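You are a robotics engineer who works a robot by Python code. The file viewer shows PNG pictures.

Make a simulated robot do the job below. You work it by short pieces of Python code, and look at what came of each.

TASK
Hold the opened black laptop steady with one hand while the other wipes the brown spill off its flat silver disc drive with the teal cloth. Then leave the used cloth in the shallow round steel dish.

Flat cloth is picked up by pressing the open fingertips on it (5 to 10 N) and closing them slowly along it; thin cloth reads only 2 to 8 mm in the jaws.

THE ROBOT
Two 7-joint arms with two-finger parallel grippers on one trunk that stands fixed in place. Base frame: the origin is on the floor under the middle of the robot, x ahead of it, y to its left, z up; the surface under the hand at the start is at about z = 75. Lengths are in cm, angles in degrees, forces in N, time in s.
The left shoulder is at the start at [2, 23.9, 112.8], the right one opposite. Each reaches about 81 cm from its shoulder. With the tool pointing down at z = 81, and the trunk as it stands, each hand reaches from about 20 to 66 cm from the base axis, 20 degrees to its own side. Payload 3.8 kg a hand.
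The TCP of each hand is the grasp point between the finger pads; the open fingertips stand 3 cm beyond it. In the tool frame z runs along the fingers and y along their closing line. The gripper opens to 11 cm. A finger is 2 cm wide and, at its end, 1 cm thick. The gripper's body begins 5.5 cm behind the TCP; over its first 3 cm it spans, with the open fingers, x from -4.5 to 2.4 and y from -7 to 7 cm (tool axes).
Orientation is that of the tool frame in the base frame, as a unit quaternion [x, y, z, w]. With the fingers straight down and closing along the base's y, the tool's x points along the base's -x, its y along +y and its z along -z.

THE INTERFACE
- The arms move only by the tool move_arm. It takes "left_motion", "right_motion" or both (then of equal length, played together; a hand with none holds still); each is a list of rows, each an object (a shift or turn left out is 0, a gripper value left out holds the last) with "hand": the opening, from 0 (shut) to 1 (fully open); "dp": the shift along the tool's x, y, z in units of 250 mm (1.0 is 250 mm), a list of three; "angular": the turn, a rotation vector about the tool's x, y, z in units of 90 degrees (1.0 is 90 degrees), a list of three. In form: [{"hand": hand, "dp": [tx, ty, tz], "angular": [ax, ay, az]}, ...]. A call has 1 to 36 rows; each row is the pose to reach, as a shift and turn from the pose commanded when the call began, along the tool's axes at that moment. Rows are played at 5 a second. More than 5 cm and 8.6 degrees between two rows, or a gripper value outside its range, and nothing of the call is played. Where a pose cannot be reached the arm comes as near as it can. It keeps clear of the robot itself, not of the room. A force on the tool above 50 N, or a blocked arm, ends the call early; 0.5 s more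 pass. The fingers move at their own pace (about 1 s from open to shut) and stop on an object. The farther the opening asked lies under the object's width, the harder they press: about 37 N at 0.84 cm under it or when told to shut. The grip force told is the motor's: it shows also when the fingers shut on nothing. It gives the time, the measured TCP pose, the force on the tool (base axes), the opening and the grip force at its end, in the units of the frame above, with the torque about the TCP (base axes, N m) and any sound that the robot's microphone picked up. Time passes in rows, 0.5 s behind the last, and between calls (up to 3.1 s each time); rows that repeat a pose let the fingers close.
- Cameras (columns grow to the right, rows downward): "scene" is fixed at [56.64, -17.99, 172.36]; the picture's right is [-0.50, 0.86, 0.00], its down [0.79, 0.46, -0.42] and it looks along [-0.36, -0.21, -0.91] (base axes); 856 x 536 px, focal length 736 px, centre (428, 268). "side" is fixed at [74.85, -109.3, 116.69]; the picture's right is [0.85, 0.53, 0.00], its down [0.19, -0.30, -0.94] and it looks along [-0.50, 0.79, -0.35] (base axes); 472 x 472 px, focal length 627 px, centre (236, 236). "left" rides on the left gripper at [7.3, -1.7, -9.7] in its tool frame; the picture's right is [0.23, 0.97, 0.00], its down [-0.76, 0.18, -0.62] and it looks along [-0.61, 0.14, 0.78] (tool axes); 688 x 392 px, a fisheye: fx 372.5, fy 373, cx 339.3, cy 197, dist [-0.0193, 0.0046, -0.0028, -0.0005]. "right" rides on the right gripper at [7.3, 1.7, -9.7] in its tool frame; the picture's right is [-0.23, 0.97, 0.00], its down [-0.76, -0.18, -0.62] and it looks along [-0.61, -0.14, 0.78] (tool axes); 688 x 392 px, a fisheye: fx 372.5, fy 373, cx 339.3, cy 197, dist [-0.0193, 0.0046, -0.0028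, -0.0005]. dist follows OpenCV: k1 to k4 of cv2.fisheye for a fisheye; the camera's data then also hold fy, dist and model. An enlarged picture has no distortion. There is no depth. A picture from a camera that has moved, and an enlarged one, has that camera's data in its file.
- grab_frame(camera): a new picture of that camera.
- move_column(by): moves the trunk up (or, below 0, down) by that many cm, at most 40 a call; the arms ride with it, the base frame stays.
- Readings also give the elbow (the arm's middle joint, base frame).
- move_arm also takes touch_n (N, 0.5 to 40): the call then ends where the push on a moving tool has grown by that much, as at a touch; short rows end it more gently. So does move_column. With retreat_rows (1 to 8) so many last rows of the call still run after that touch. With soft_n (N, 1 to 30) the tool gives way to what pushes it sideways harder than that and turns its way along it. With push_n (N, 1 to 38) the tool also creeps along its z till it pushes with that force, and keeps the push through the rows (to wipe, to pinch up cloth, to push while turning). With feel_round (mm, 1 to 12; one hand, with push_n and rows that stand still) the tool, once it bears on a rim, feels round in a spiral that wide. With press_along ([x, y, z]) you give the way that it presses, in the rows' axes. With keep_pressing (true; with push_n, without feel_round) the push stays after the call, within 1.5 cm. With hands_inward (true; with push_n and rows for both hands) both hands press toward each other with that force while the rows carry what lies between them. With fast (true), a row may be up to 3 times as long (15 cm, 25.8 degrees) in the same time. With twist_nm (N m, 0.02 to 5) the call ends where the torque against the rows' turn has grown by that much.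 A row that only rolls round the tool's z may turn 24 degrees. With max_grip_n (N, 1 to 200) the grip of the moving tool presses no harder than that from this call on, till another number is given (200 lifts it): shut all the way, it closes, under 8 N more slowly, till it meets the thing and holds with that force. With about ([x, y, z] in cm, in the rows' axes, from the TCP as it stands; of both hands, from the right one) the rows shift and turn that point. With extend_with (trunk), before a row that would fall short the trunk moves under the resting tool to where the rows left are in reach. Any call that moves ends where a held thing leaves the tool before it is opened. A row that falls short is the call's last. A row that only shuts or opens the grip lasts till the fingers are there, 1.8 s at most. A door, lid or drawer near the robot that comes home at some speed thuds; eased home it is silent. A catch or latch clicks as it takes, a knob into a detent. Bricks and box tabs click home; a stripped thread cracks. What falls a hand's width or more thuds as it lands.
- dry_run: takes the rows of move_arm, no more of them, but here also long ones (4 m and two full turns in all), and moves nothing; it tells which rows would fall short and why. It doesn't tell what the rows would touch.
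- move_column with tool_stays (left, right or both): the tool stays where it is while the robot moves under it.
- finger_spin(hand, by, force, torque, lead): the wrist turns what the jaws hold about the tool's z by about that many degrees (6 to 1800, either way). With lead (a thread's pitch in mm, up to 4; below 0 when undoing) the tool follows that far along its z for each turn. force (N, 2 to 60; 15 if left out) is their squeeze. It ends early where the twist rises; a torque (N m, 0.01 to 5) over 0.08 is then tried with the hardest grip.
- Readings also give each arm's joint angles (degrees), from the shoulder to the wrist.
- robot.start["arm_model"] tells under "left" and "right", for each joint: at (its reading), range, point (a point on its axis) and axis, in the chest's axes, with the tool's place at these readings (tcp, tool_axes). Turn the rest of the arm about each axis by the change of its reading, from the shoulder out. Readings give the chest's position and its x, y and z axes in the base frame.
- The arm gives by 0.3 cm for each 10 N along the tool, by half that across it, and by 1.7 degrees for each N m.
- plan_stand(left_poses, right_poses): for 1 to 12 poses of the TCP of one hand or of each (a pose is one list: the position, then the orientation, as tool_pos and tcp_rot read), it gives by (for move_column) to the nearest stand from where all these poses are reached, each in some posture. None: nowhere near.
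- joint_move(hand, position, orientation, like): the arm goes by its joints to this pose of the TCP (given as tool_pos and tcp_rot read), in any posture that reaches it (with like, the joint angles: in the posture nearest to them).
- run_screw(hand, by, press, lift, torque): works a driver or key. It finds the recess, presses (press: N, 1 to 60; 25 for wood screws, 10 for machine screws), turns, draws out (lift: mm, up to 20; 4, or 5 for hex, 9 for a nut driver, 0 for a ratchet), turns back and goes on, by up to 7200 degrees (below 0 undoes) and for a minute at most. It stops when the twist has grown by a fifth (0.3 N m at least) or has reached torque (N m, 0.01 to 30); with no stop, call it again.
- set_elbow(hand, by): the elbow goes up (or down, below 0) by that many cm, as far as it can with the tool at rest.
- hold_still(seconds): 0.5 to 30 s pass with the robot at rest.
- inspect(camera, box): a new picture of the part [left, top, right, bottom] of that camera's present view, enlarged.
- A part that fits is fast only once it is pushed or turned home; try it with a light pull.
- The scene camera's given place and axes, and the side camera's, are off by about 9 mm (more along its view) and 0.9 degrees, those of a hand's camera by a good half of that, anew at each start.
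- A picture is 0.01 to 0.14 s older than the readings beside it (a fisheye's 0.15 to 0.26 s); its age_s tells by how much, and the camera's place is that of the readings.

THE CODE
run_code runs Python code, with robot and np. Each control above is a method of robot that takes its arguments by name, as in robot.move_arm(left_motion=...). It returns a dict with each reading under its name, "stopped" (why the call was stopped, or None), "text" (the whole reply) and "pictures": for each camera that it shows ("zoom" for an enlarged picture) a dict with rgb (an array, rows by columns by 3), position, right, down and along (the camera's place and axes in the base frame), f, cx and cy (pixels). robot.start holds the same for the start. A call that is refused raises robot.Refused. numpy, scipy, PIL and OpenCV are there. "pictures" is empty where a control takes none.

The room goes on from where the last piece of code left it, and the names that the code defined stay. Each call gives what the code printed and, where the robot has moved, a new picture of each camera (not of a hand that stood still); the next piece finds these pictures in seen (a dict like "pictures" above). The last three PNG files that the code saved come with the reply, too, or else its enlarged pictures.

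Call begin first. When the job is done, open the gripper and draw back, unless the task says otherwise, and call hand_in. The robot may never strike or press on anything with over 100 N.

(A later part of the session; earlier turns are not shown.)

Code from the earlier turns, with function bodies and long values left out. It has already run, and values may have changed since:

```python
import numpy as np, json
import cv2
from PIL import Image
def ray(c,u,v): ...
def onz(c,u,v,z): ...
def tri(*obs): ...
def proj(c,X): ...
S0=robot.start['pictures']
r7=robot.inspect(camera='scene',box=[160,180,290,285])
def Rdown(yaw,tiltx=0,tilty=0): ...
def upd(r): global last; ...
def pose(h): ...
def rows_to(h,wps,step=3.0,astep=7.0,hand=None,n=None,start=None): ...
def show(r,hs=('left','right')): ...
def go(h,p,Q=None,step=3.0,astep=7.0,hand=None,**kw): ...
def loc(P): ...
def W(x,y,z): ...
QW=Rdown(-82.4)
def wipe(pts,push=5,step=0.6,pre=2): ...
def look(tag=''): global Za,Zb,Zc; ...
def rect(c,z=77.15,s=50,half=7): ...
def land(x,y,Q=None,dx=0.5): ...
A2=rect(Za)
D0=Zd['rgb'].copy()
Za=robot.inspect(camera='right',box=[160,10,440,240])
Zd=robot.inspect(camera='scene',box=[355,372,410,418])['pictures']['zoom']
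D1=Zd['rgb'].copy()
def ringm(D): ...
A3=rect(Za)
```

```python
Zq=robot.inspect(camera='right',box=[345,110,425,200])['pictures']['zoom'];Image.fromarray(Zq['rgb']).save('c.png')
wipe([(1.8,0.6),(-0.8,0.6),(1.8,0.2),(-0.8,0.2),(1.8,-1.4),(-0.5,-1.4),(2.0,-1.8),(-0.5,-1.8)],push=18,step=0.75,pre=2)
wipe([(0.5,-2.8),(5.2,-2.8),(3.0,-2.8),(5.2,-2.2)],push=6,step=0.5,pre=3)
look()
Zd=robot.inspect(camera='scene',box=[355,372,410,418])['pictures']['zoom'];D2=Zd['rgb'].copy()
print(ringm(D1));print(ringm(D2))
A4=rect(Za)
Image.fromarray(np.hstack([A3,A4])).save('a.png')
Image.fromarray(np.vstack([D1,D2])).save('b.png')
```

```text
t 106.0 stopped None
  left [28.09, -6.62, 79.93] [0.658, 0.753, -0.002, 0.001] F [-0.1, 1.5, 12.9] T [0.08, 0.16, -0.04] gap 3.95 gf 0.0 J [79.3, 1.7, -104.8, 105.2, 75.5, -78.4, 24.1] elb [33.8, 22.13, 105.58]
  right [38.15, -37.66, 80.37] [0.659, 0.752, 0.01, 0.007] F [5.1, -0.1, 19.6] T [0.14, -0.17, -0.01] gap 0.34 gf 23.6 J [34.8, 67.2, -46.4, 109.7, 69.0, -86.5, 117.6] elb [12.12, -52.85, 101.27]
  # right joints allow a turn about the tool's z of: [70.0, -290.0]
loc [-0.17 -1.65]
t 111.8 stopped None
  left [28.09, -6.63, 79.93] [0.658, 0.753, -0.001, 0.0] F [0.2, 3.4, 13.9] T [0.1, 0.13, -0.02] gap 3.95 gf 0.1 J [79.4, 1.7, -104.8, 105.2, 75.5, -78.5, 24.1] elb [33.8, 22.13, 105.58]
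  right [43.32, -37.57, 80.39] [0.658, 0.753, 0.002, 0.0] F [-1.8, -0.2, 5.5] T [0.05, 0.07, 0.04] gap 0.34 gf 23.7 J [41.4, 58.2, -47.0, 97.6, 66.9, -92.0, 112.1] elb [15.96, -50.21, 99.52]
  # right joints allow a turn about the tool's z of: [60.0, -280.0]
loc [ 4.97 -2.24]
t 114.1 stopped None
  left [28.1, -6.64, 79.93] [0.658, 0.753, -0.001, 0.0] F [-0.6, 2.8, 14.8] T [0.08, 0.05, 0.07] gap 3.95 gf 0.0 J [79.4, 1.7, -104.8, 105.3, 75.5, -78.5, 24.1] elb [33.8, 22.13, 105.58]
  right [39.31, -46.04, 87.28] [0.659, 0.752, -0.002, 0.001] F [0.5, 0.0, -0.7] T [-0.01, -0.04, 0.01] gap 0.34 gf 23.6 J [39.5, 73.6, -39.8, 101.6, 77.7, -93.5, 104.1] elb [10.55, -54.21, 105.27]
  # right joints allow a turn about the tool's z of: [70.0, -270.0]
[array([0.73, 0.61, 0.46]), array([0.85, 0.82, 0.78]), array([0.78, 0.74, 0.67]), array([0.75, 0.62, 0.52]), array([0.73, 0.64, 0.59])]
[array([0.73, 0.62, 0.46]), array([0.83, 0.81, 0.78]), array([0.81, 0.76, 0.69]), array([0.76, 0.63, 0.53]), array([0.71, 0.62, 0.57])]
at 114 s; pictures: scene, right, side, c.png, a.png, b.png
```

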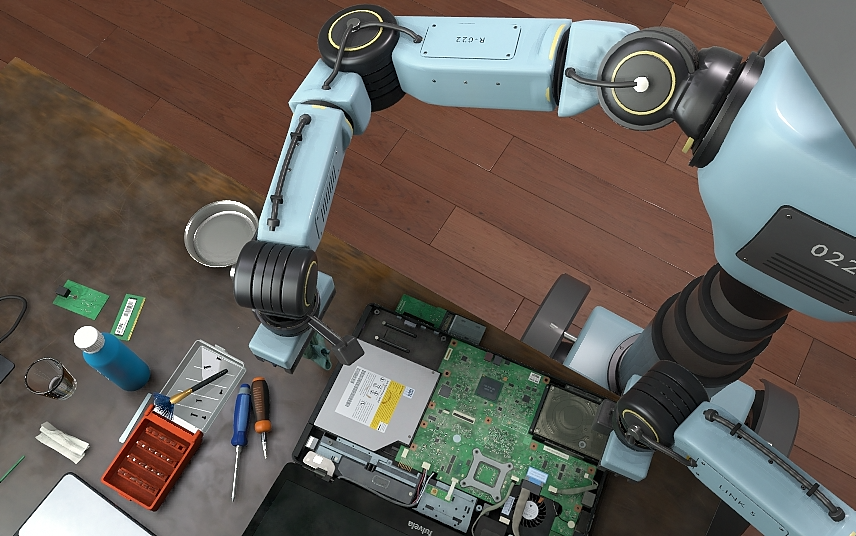

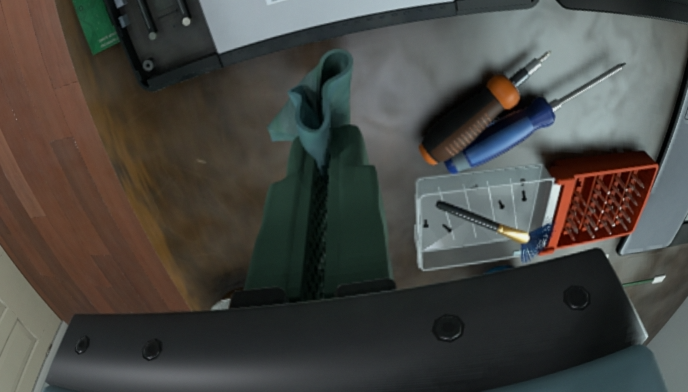

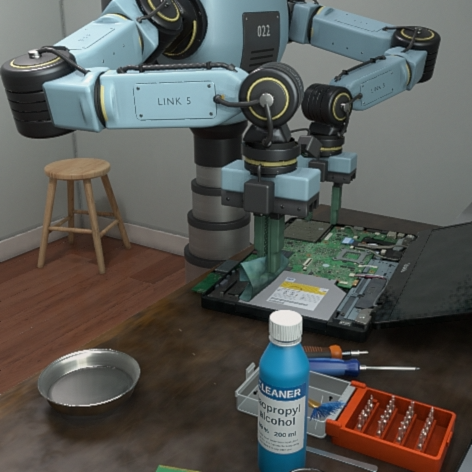

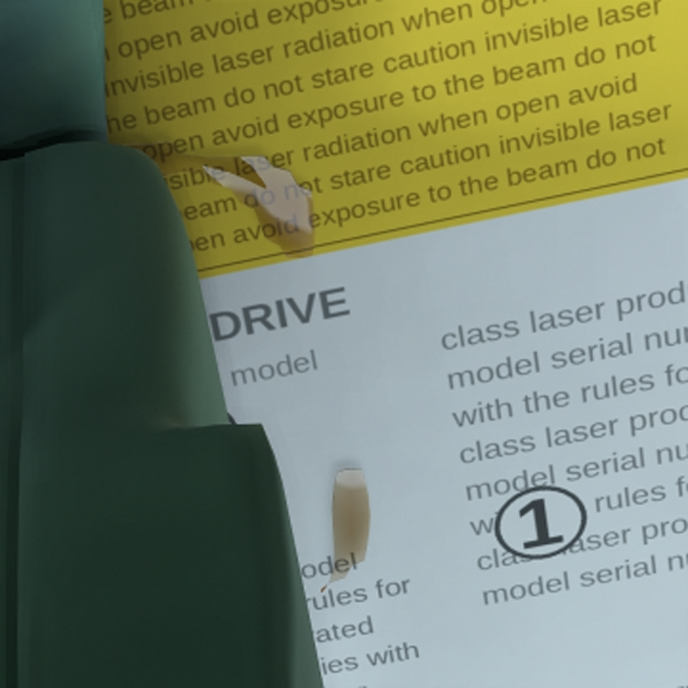

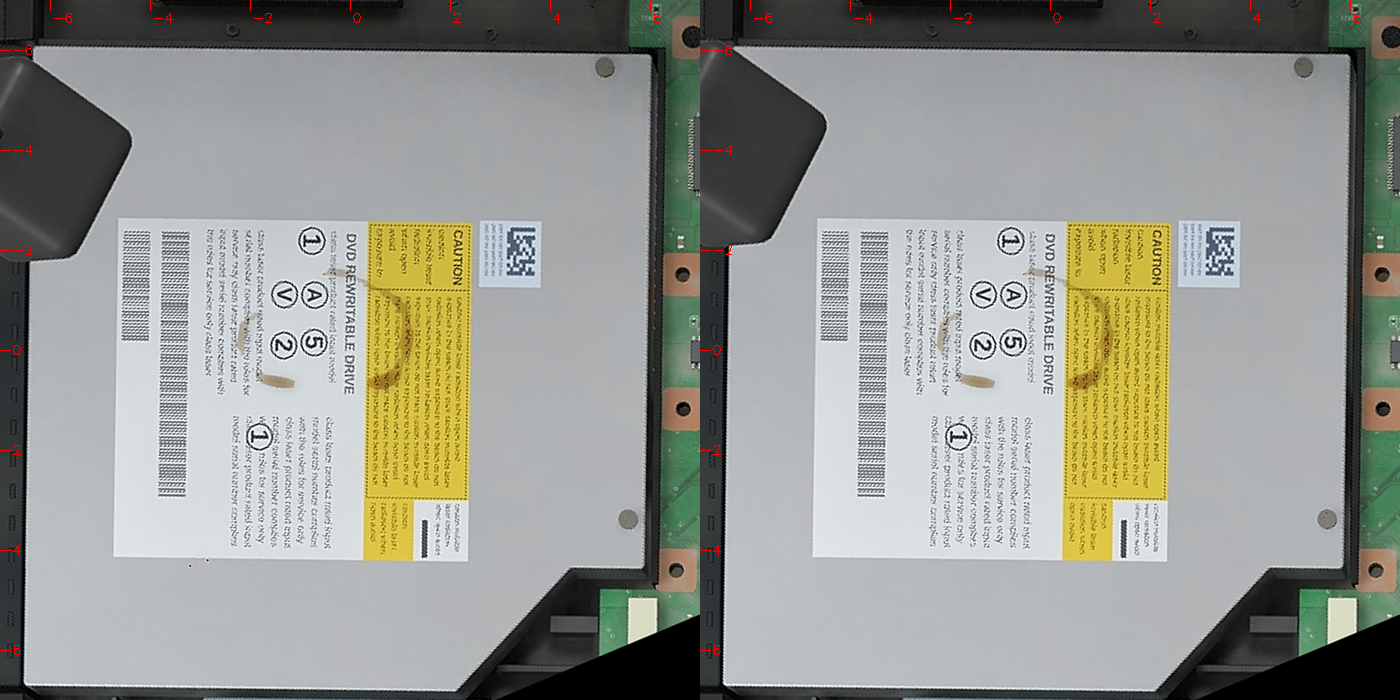

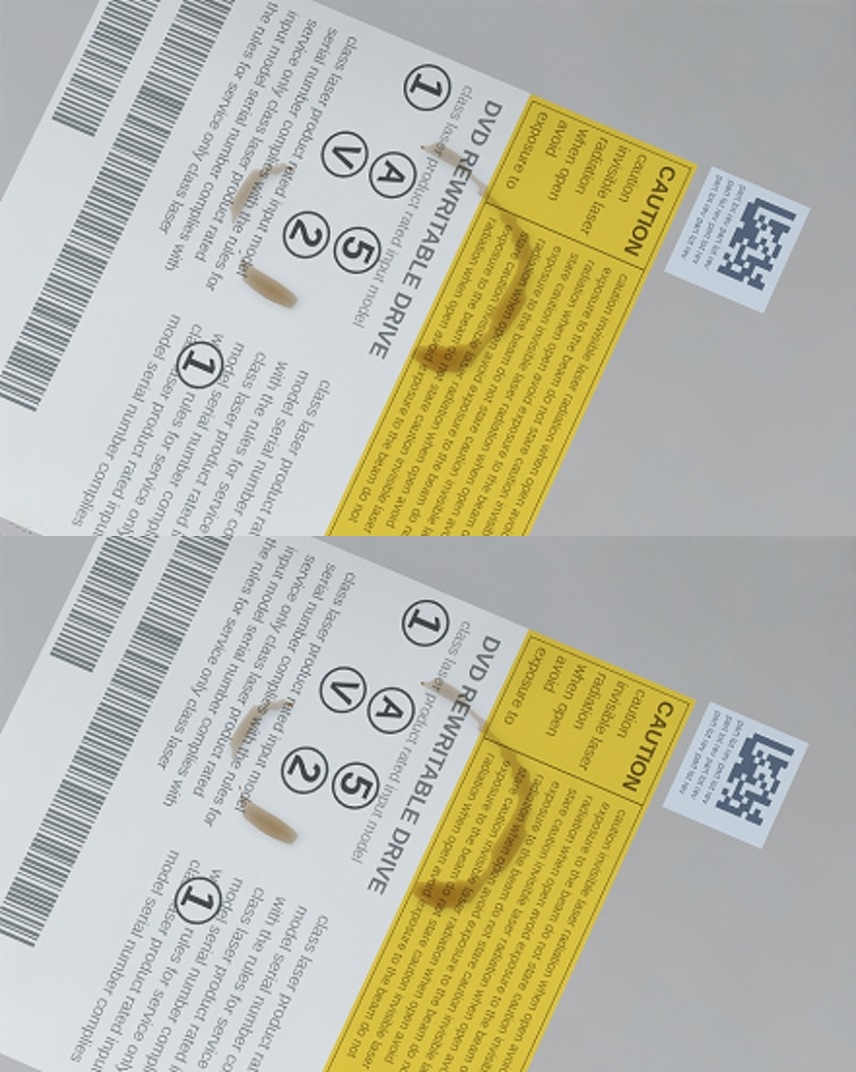

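```python
Z13=r7['pictures']['zoom']
rim=[(221,300),(240,215),(320,133),(430,104),(540,140),(607,250),(575,355),(490,424),(390,445),(290,417),(235,355)]
for z in (77.5,78.2):
    P=np.array([onz(Z13,u,v,z)[:2] for u,v in rim]);A=np.c_[2*P,np.ones(len(P))];s=np.linalg.lstsq(A,(P**2).sum(1),rcond=None)[0];print(z,s[:2].round(2),np.sqrt(s[2]+s[0]**2+s[1]**2).round(2))
rows=rows_to('right',[([37,-52,89],QW),([30.8,-68.0,89],QW)],step=2)
print(robot.dry_run(right_motion=rows)['text'])
r=upd(robot.move_arm(right_motion=rows));show(r)
Za=robot.inspect(camera='scene',box=[290,300,480,480])['pictures']['zoom']
Zb=robot.inspect(camera='side',box=[10,270,180,440])['pictures']['zoom']
Zc=robot.inspect(camera='right',box=[190,0,470,220])['pictures']['zoom']
```

```text
77.5 [ 29.27 -68.49] 5.45
78.2 [ 29.47 -68.11] 5.41
every row is in reach
t 117.4 stopped None
  left [28.1, -6.64, 79.93] [0.657, 0.754, -0.001, 0.0] F [-0.3, 2.9, 14.0] T [0.11, 0.11, 0.03] gap 3.95 gf 0.0 J [79.4, 1.7, -104.8, 105.3, 75.5, -78.5, 24.1] elb [33.8, 22.13, 105.58]
  right [30.78, -67.9, 89.06] [0.658, 0.753, -0.001, 0.001] F [-0.2, 0.5, 0.7] T [0.02, -0.02, 0.01] gap 0.34 gf 24.4 J [29.6, 93.6, -41.9, 75.0, 96.1, -79.0, 64.7] elb [3.53, -56.16, 113.51]
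  # right joints allow a turn about the tool's z of: [100.0, -230.0]
at 118 s; pictures: scene, right, side, 115_zoom.png, 116_zoom.png, 117_zoom.png
```

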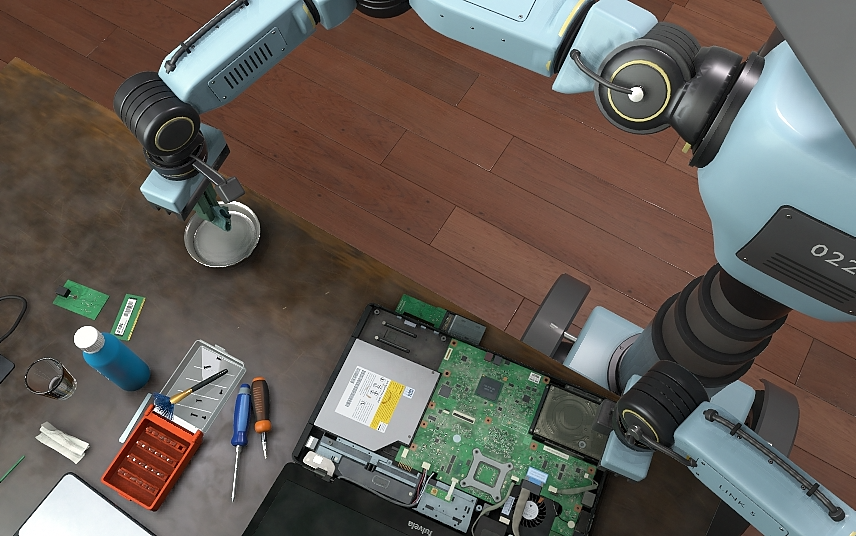

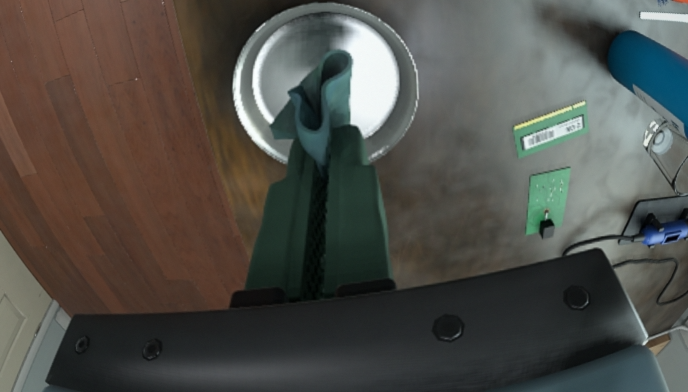

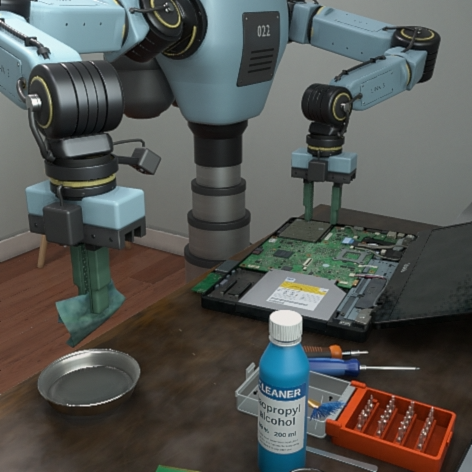

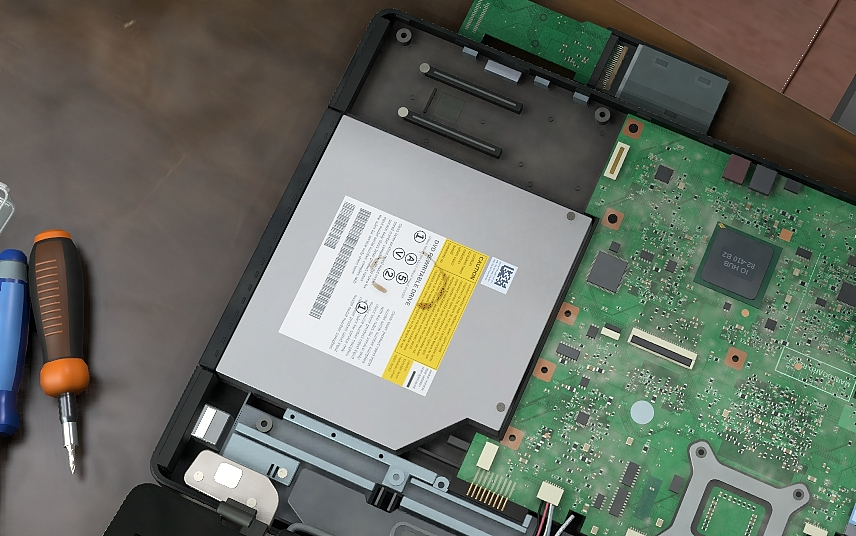

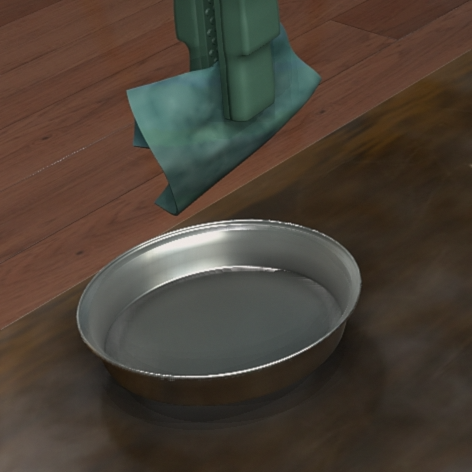

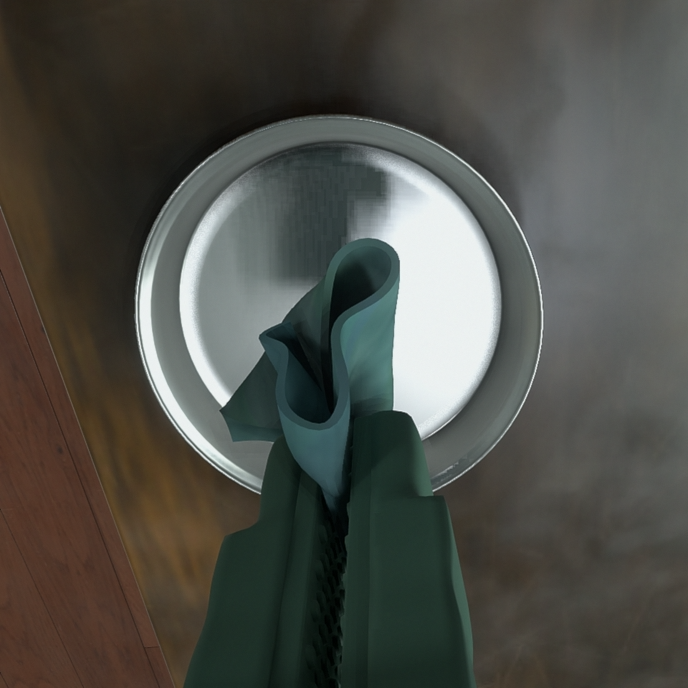

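```python
rim=[(136,310),(165,207),(240,136),(330,114),(440,145),(520,225),(543,320),(515,420),(450,482),(245,487),(175,420)]
for z in (77.0,77.5,78.2):
    P=np.array([onz(Zc,u,v,z)[:2] for u,v in rim]);A=np.c_[2*P,np.ones(len(P))];s=np.linalg.lstsq(A,(P**2).sum(1),rcond=None)[0];print(z,s[:2].round(2),np.sqrt(s[2]+s[0]**2+s[1]**2).round(2))
Zs=robot.inspect(camera='scene',box=[160,165,280,275])['pictures']['zoom']
print('loop end',tri((Zb,321,80),(Zc,372,240)))
print('tail',tri((Zb,135,146),(Zc,221,411)))
go('right',[30.7,-68.1,84.0],QW,step=1)
Zb=robot.inspect(camera='side',box=[10,290,170,440])['pictures']['zoom']
Zc=robot.inspect(camera='right',box=[190,0,470,260])['pictures']['zoom']
```

```text
77.0 [ 29.63 -69.48] 5.88
77.5 [ 29.67 -69.26] 5.74
78.2 [ 29.72 -68.97] 5.55
loop end (array([ 31.33, -63.74,  86.12]), [0.38, 0.38])
tail (array([ 26.91, -68.34,  83.69]), [0.62, 0.62])
t 119.2 stopped None
  right [30.68, -68.23, 83.8] [0.658, 0.753, 0.004, -0.001] F [0.4, -0.8, -0.1] T [0.05, 0.0, 0.03] gap 0.34 gf 23.7 J [26.7, 90.1, -44.8, 71.7, 96.5, -72.9, 62.9] elb [4.75, -56.17, 111.14]
  # right joints allow a turn about the tool's z of: [100.0, -230.0]
at 119 s; pictures: scene, right, side, 119_zoom.png, 121_zoom.png, 122_zoom.png
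```

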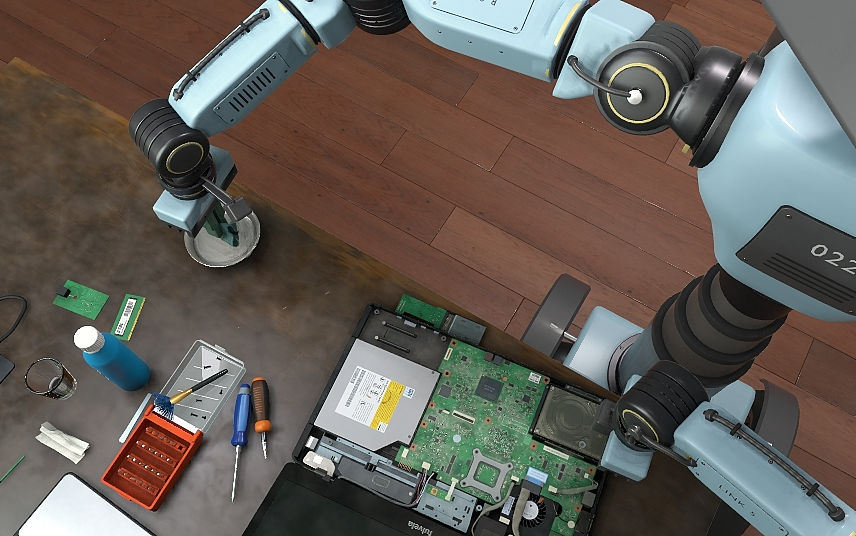

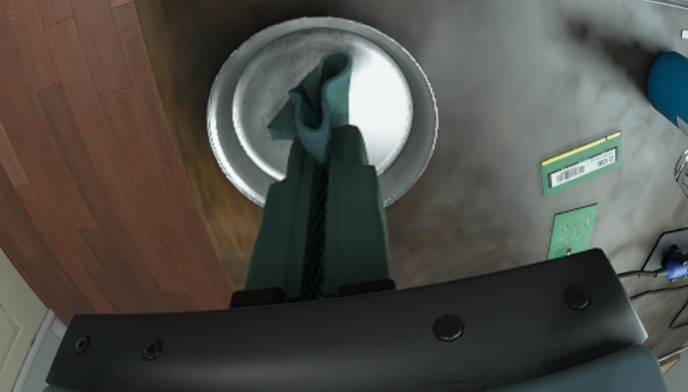

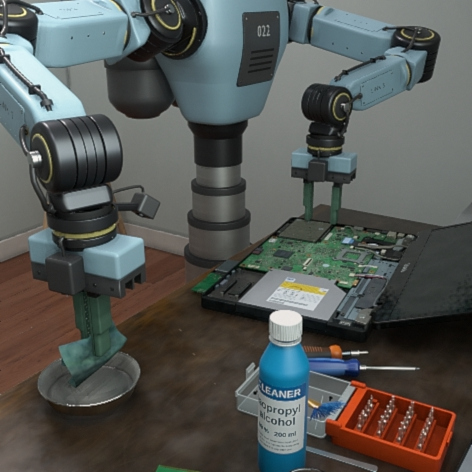

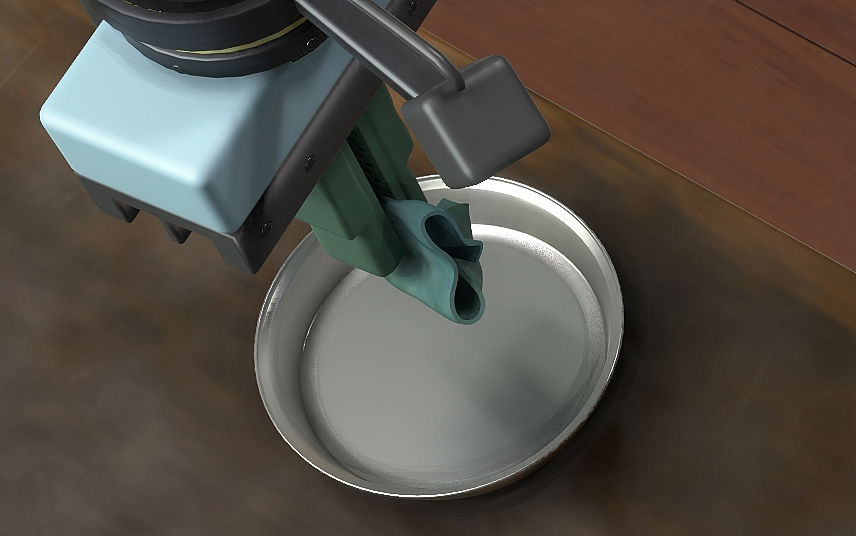

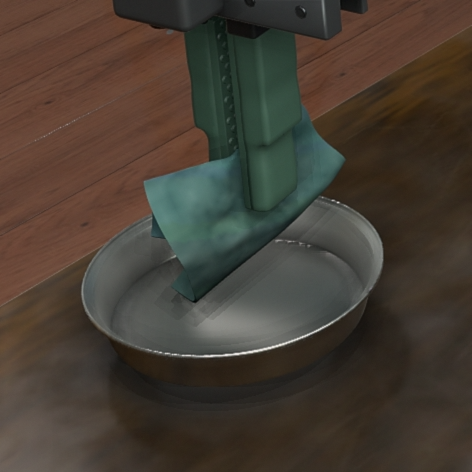

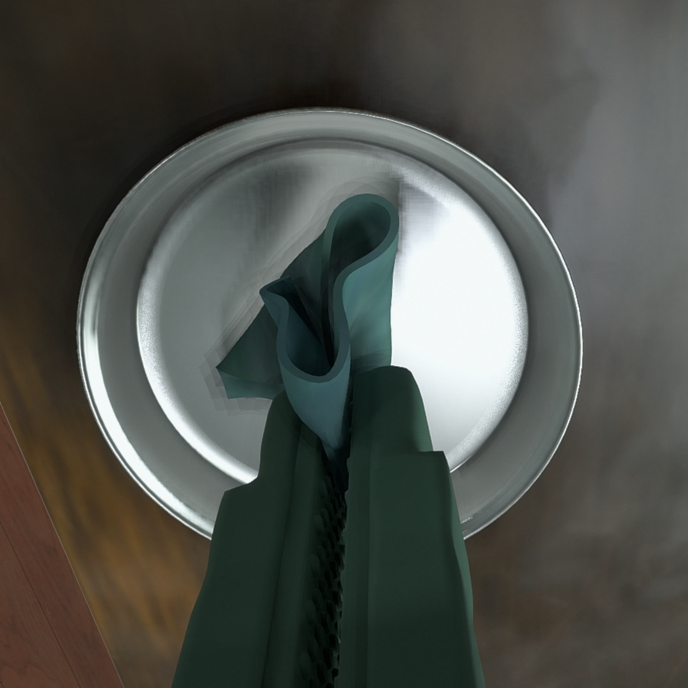

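```python
go('right',[30.8,-68.65,83.0],QW,step=0.5)
go('right',[30.9,-68.65,79.5],QW,step=0.35,touch_n=2.5)
Zb=robot.inspect(camera='side',box=[10,300,170,440])['pictures']['zoom']
Zc=robot.inspect(camera='right',box=[170,0,490,290])['pictures']['zoom']
```

```text
t 120.0 stopped None
  right [30.76, -68.55, 83.06] [0.661, 0.751, -0.002, 0.002] F [-0.7, 0.4, -0.2] T [0.01, -0.02, 0.05] gap 0.34 gf 24.2 J [26.6, 88.9, -44.9, 70.4, 95.1, -72.5, 63.0] elb [5.02, -56.22, 110.39]
  # right joints allow a turn about the tool's z of: [110.0, -230.0]
t 122.9 stopped stopped in row 11 (right hand): the force on the tool changed by as much as was asked; the commanded pose now lies on the row's line, as far along as the tool got
  right [30.9, -68.66, 79.98] [0.659, 0.752, -0.001, -0.001] F [0.5, 0.6, 0.4] T [0.03, -0.02, 0.0] gap 0.34 gf 23.8 J [25.4, 85.5, -45.6, 67.1, 94.2, -70.0, 61.4] elb [5.74, -56.04, 108.85]
  # right joints allow a turn about the tool's z of: [110.0, -230.0]
  # stopped in row 11 (right hand): the force on the tool changed by as much as was asked; the commanded pose now lies on the row's line, as far along as the tool got
at 123 s; pictures: scene, right, side, 126_zoom.png, 127_zoom.png
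```

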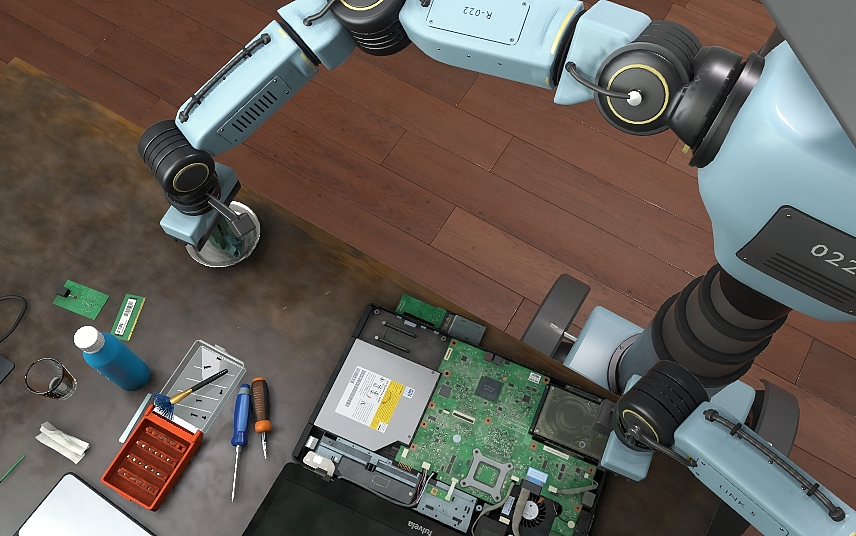

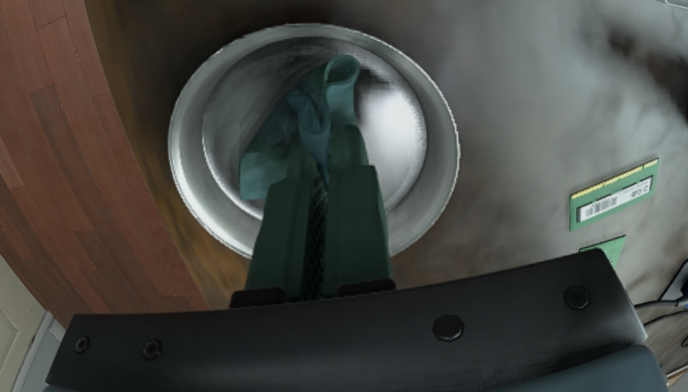

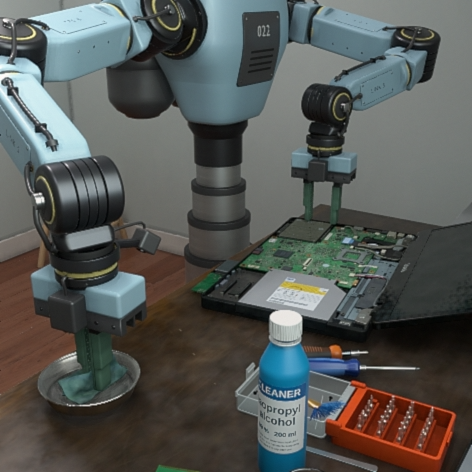

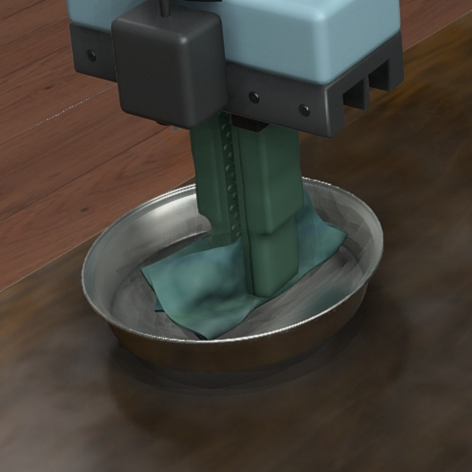

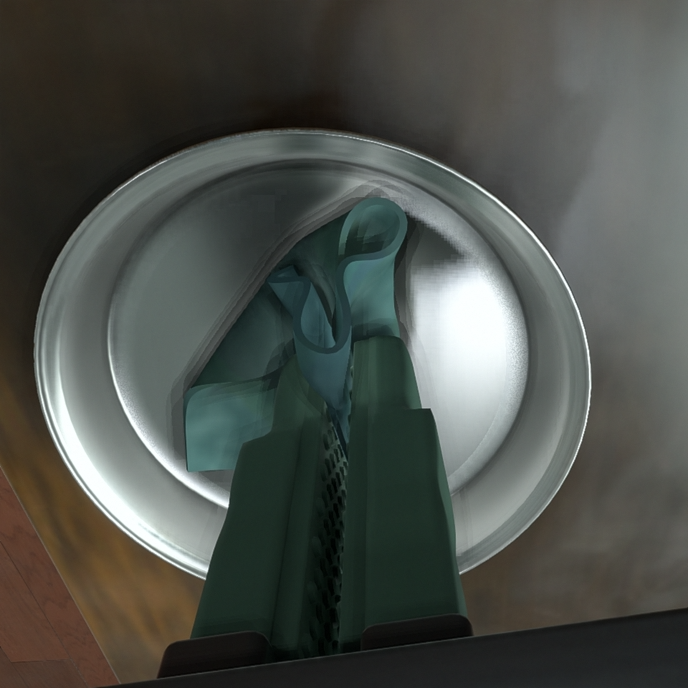

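```python
rows=[{'hand':float(h),'dp':[0,0,-0.5/25*k/10]} for k,h in enumerate(np.linspace(0.05,0.38,11))]
rows+= [rows[-1]]*3
r=upd(robot.move_arm(right_motion=rows));show(r,('right',))
p,Q=pose('right')
go('right',p+[0,0,4],None,step=0.5)
go('right',p+[0,0,10],None,step=1.5)
Zb=robot.inspect(camera='side',box=[10,300,170,440])['pictures']['zoom']
Zc=robot.inspect(camera='right',box=[190,0,470,220])['pictures']['zoom']
```

```text
t 126.1 stopped None
  right [30.88, -68.71, 80.27] [0.659, 0.752, 0.001, -0.002] F [0.5, -0.9, -1.0] T [0.0, -0.01, 0.01] gap 4.19 gf 0.1 J [25.6, 85.8, -45.3, 67.1, 94.4, -70.6, 61.2] elb [5.8, -56.01, 108.97]
  # right joints allow a turn about the tool's z of: [110.0, -230.0]
t 128.2 stopped None
  right [30.99, -68.57, 84.27] [0.659, 0.752, 0.001, -0.002] F [-1.2, 0.5, -0.1] T [0.03, 0.01, 0.01] gap 4.19 gf 0.1 J [27.1, 89.5, -43.4, 70.4, 95.3, -74.6, 62.4] elb [4.9, -56.26, 110.86]
  # right joints allow a turn about the tool's z of: [110.0, -230.0]
t 129.6 stopped None
  right [30.78, -68.76, 90.25] [0.659, 0.752, 0.001, -0.002] F [0.1, -0.1, 0.2] T [0.03, -0.04, -0.01] gap 4.19 gf 0.2 J [30.1, 93.0, -39.5, 72.5, 95.5, -82.1, 62.7] elb [4.35, -56.41, 113.29]
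  # right joints allow a turn about the tool's z of: [110.0, -230.0]
at 130 s; pictures: scene, right, side, 132_zoom.png, 133_zoom.png
```

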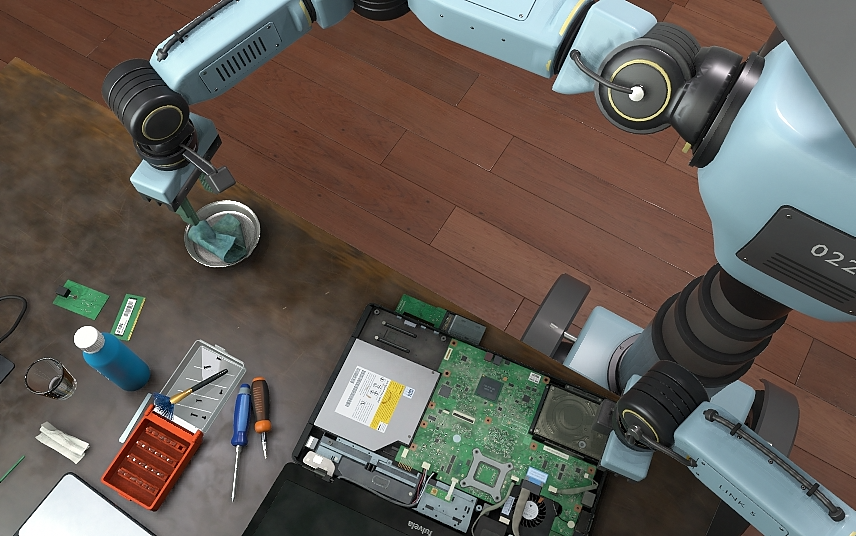

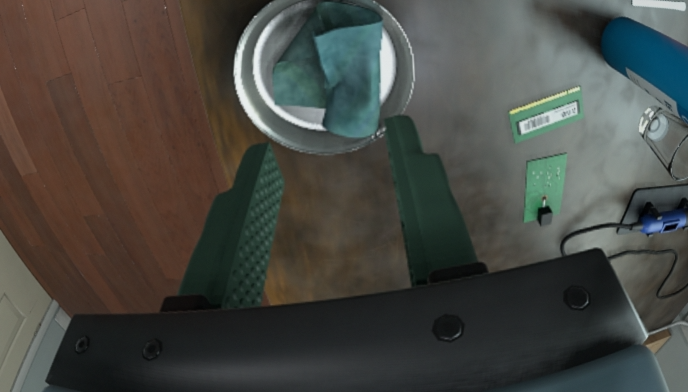

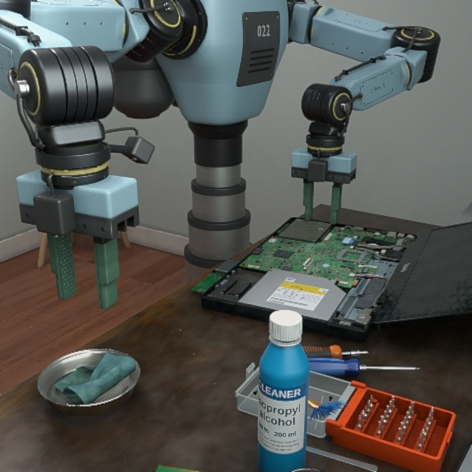

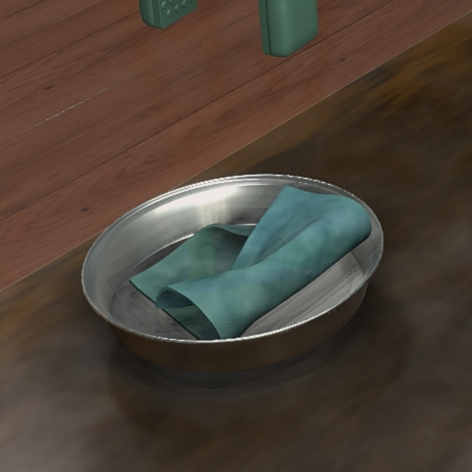

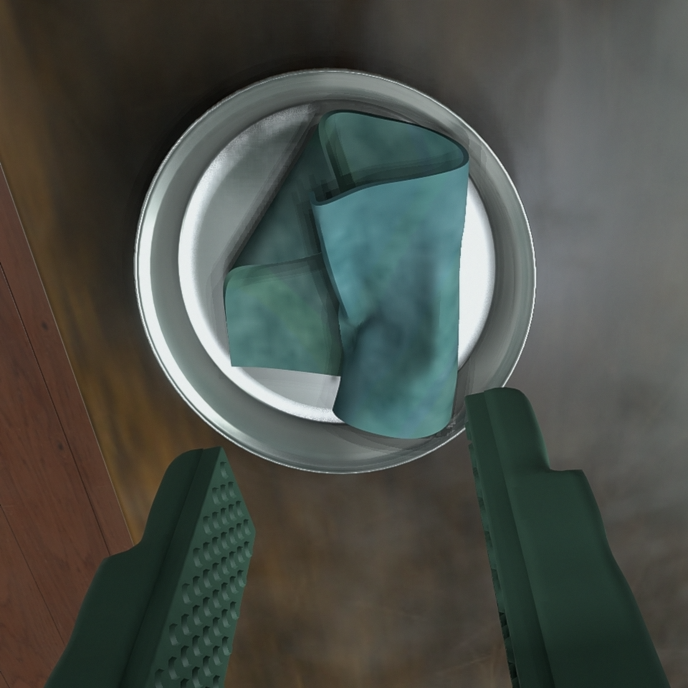

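```python
p,Q=pose('left')
go('left',p+[0,0,4],None,step=0.6)
go('left',[27,-2,100],Rdown(-60),step=2.5,hand=1.0)
go('right',[24,-58,102],Rdown(-60),step=2.5,hand=1.0)
r=upd(robot.hold_still(seconds=2));show(r)
F=robot.grab_frame(camera='scene')['pictures']['scene']
Image.fromarray(np.vstack([S0['scene']['rgb'][180:],F['rgb'][180:]])).save('a.png')
Image.fromarray(robot.inspect(camera='scene',box=[290,320,470,460])['pictures']['zoom']['rgb']).save('b.png')
Image.fromarray(robot.inspect(camera='scene',box=[165,185,285,280])['pictures']['zoom']['rgb']).save('c.png')
```

```text
t 131.4 stopped None
  left [28.15, -6.59, 83.2] [0.658, 0.753, -0.001, 0.0] F [-0.4, -0.9, -0.4] T [0.02, -0.03, 0.03] gap 3.95 gf 0.1 J [82.3, 2.4, -101.3, 107.8, 78.9, -81.4, 24.8] elb [34.35, 22.18, 107.32]
  # left joints allow a turn about the tool's z of: [190.0, -160.0]
t 133.2 stopped None
  left [27.02, -1.87, 100.18] [0.501, 0.866, 0.001, 0.003] F [0.6, -0.1, -1.0] T [-0.01, 0.03, -0.03] gap 10.98 gf 0.1 J [96.6, 10.5, -83.3, 119.3, 99.2, -93.9, 49.2] elb [33.94, 26.96, 117.06]
  # left joints allow a turn about the tool's z of: [220.0, -170.0]
t 135.1 stopped None
  right [23.95, -58.13, 101.82] [0.499, 0.867, -0.002, 0.001] F [0.8, -0.6, 0.1] T [0.01, -0.05, 0.0] gap 11.01 gf 0.0 J [40.0, 119.1, -46.7, 107.7, 109.9, -80.9, 55.7] elb [-5.65, -53.01, 124.61]
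  # right joints allow a turn about the tool's z of: [140.0, -230.0]
t 137.1 stopped None
  left [27.07, -1.97, 100.15] [0.501, 0.865, 0.002, 0.002] F [-0.8, -0.2, 0.2] T [0.01, -0.02, 0.02] gap 10.98 gf 0.0 J [96.5, 10.4, -83.4, 119.2, 99.2, -93.9, 49.1] elb [34.12, 26.75, 116.36]
  right [23.91, -58.08, 101.86] [0.499, 0.866, -0.002, 0.001] F [-0.3, -0.8, -0.1] T [0.02, 0.0, 0.03] gap 11.01 gf 0.2 J [40.0, 119.1, -46.6, 107.6, 110.1, -81.0, 55.7] elb [-5.65, -53.01, 124.61]
at 137 s; pictures: scene, right, left, side, a.png, b.png, c.png
```

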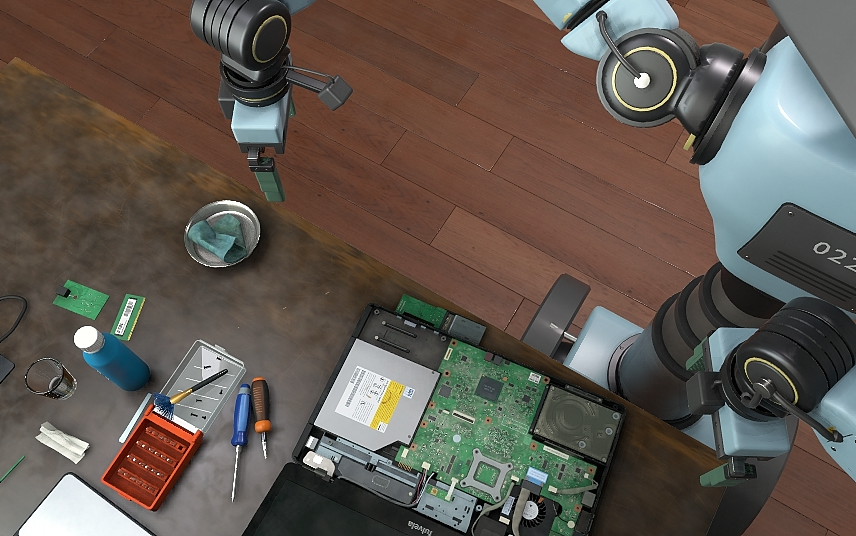

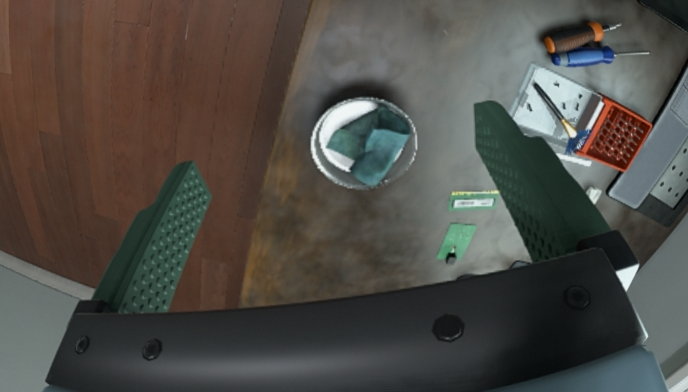

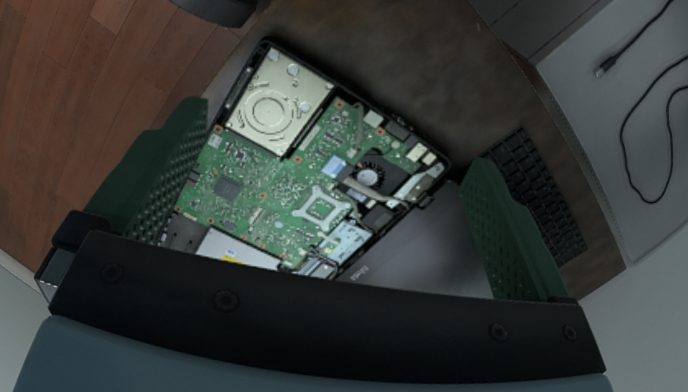

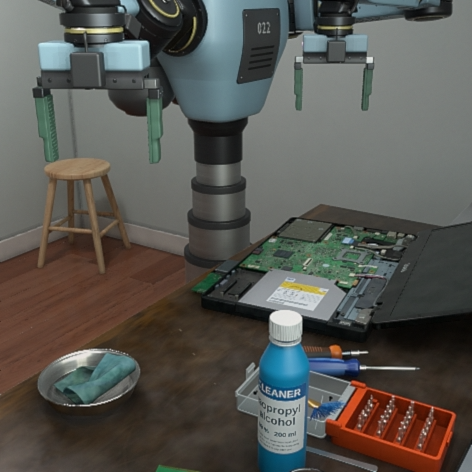

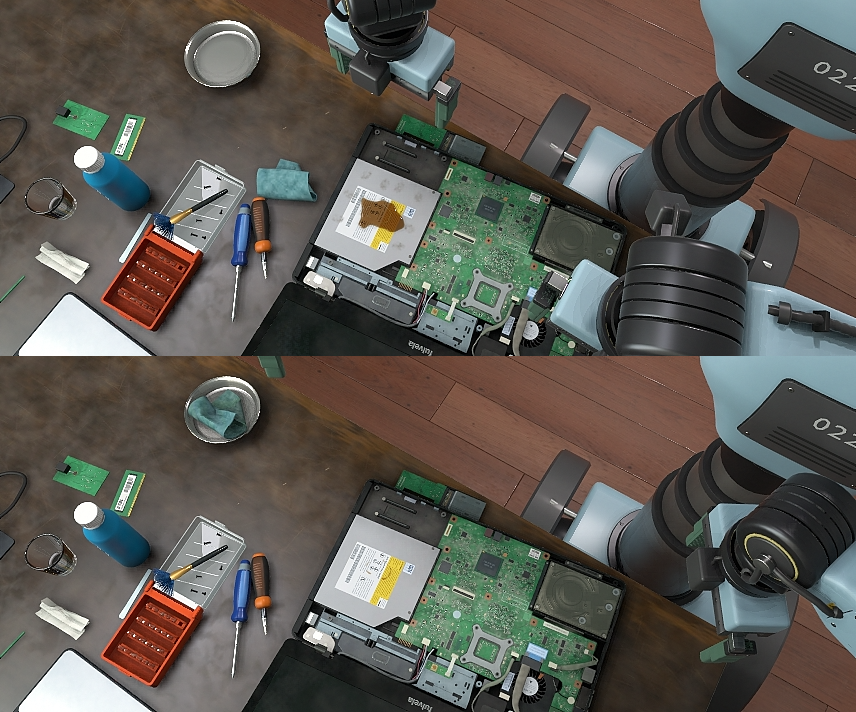

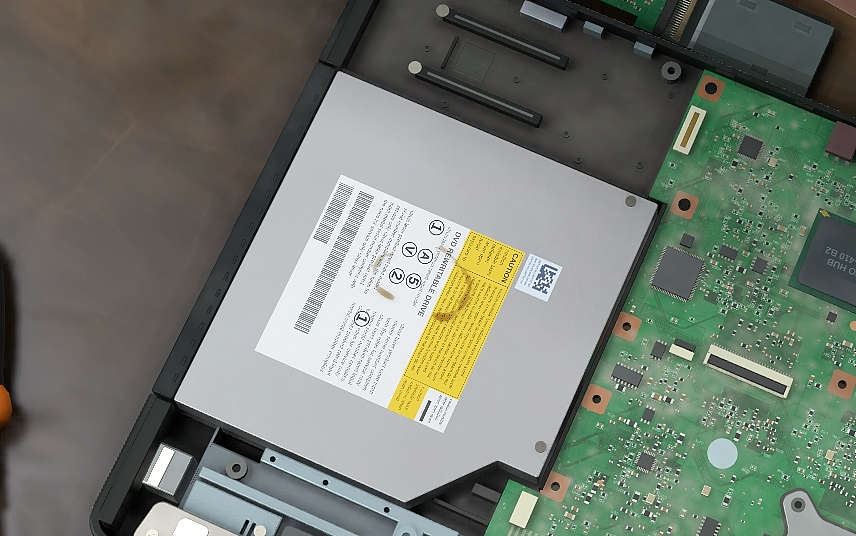

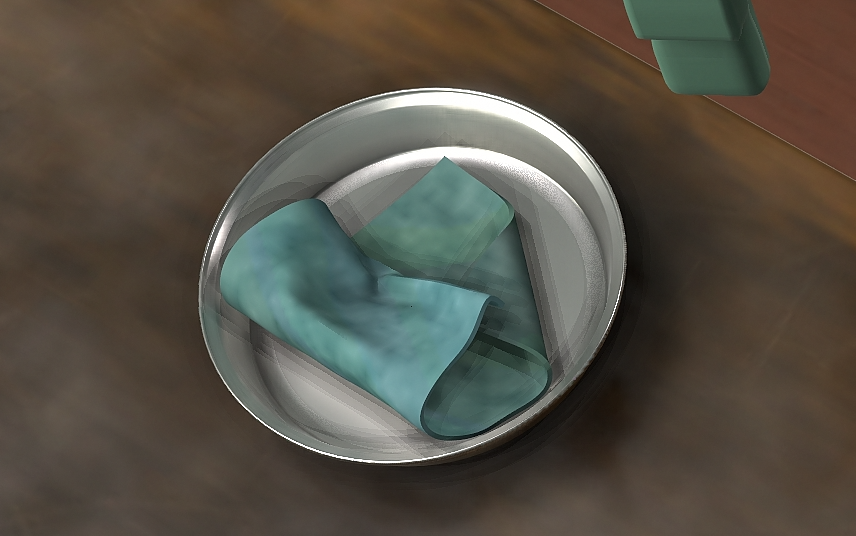

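Request:
hand_in()

```text
Handed in.
```

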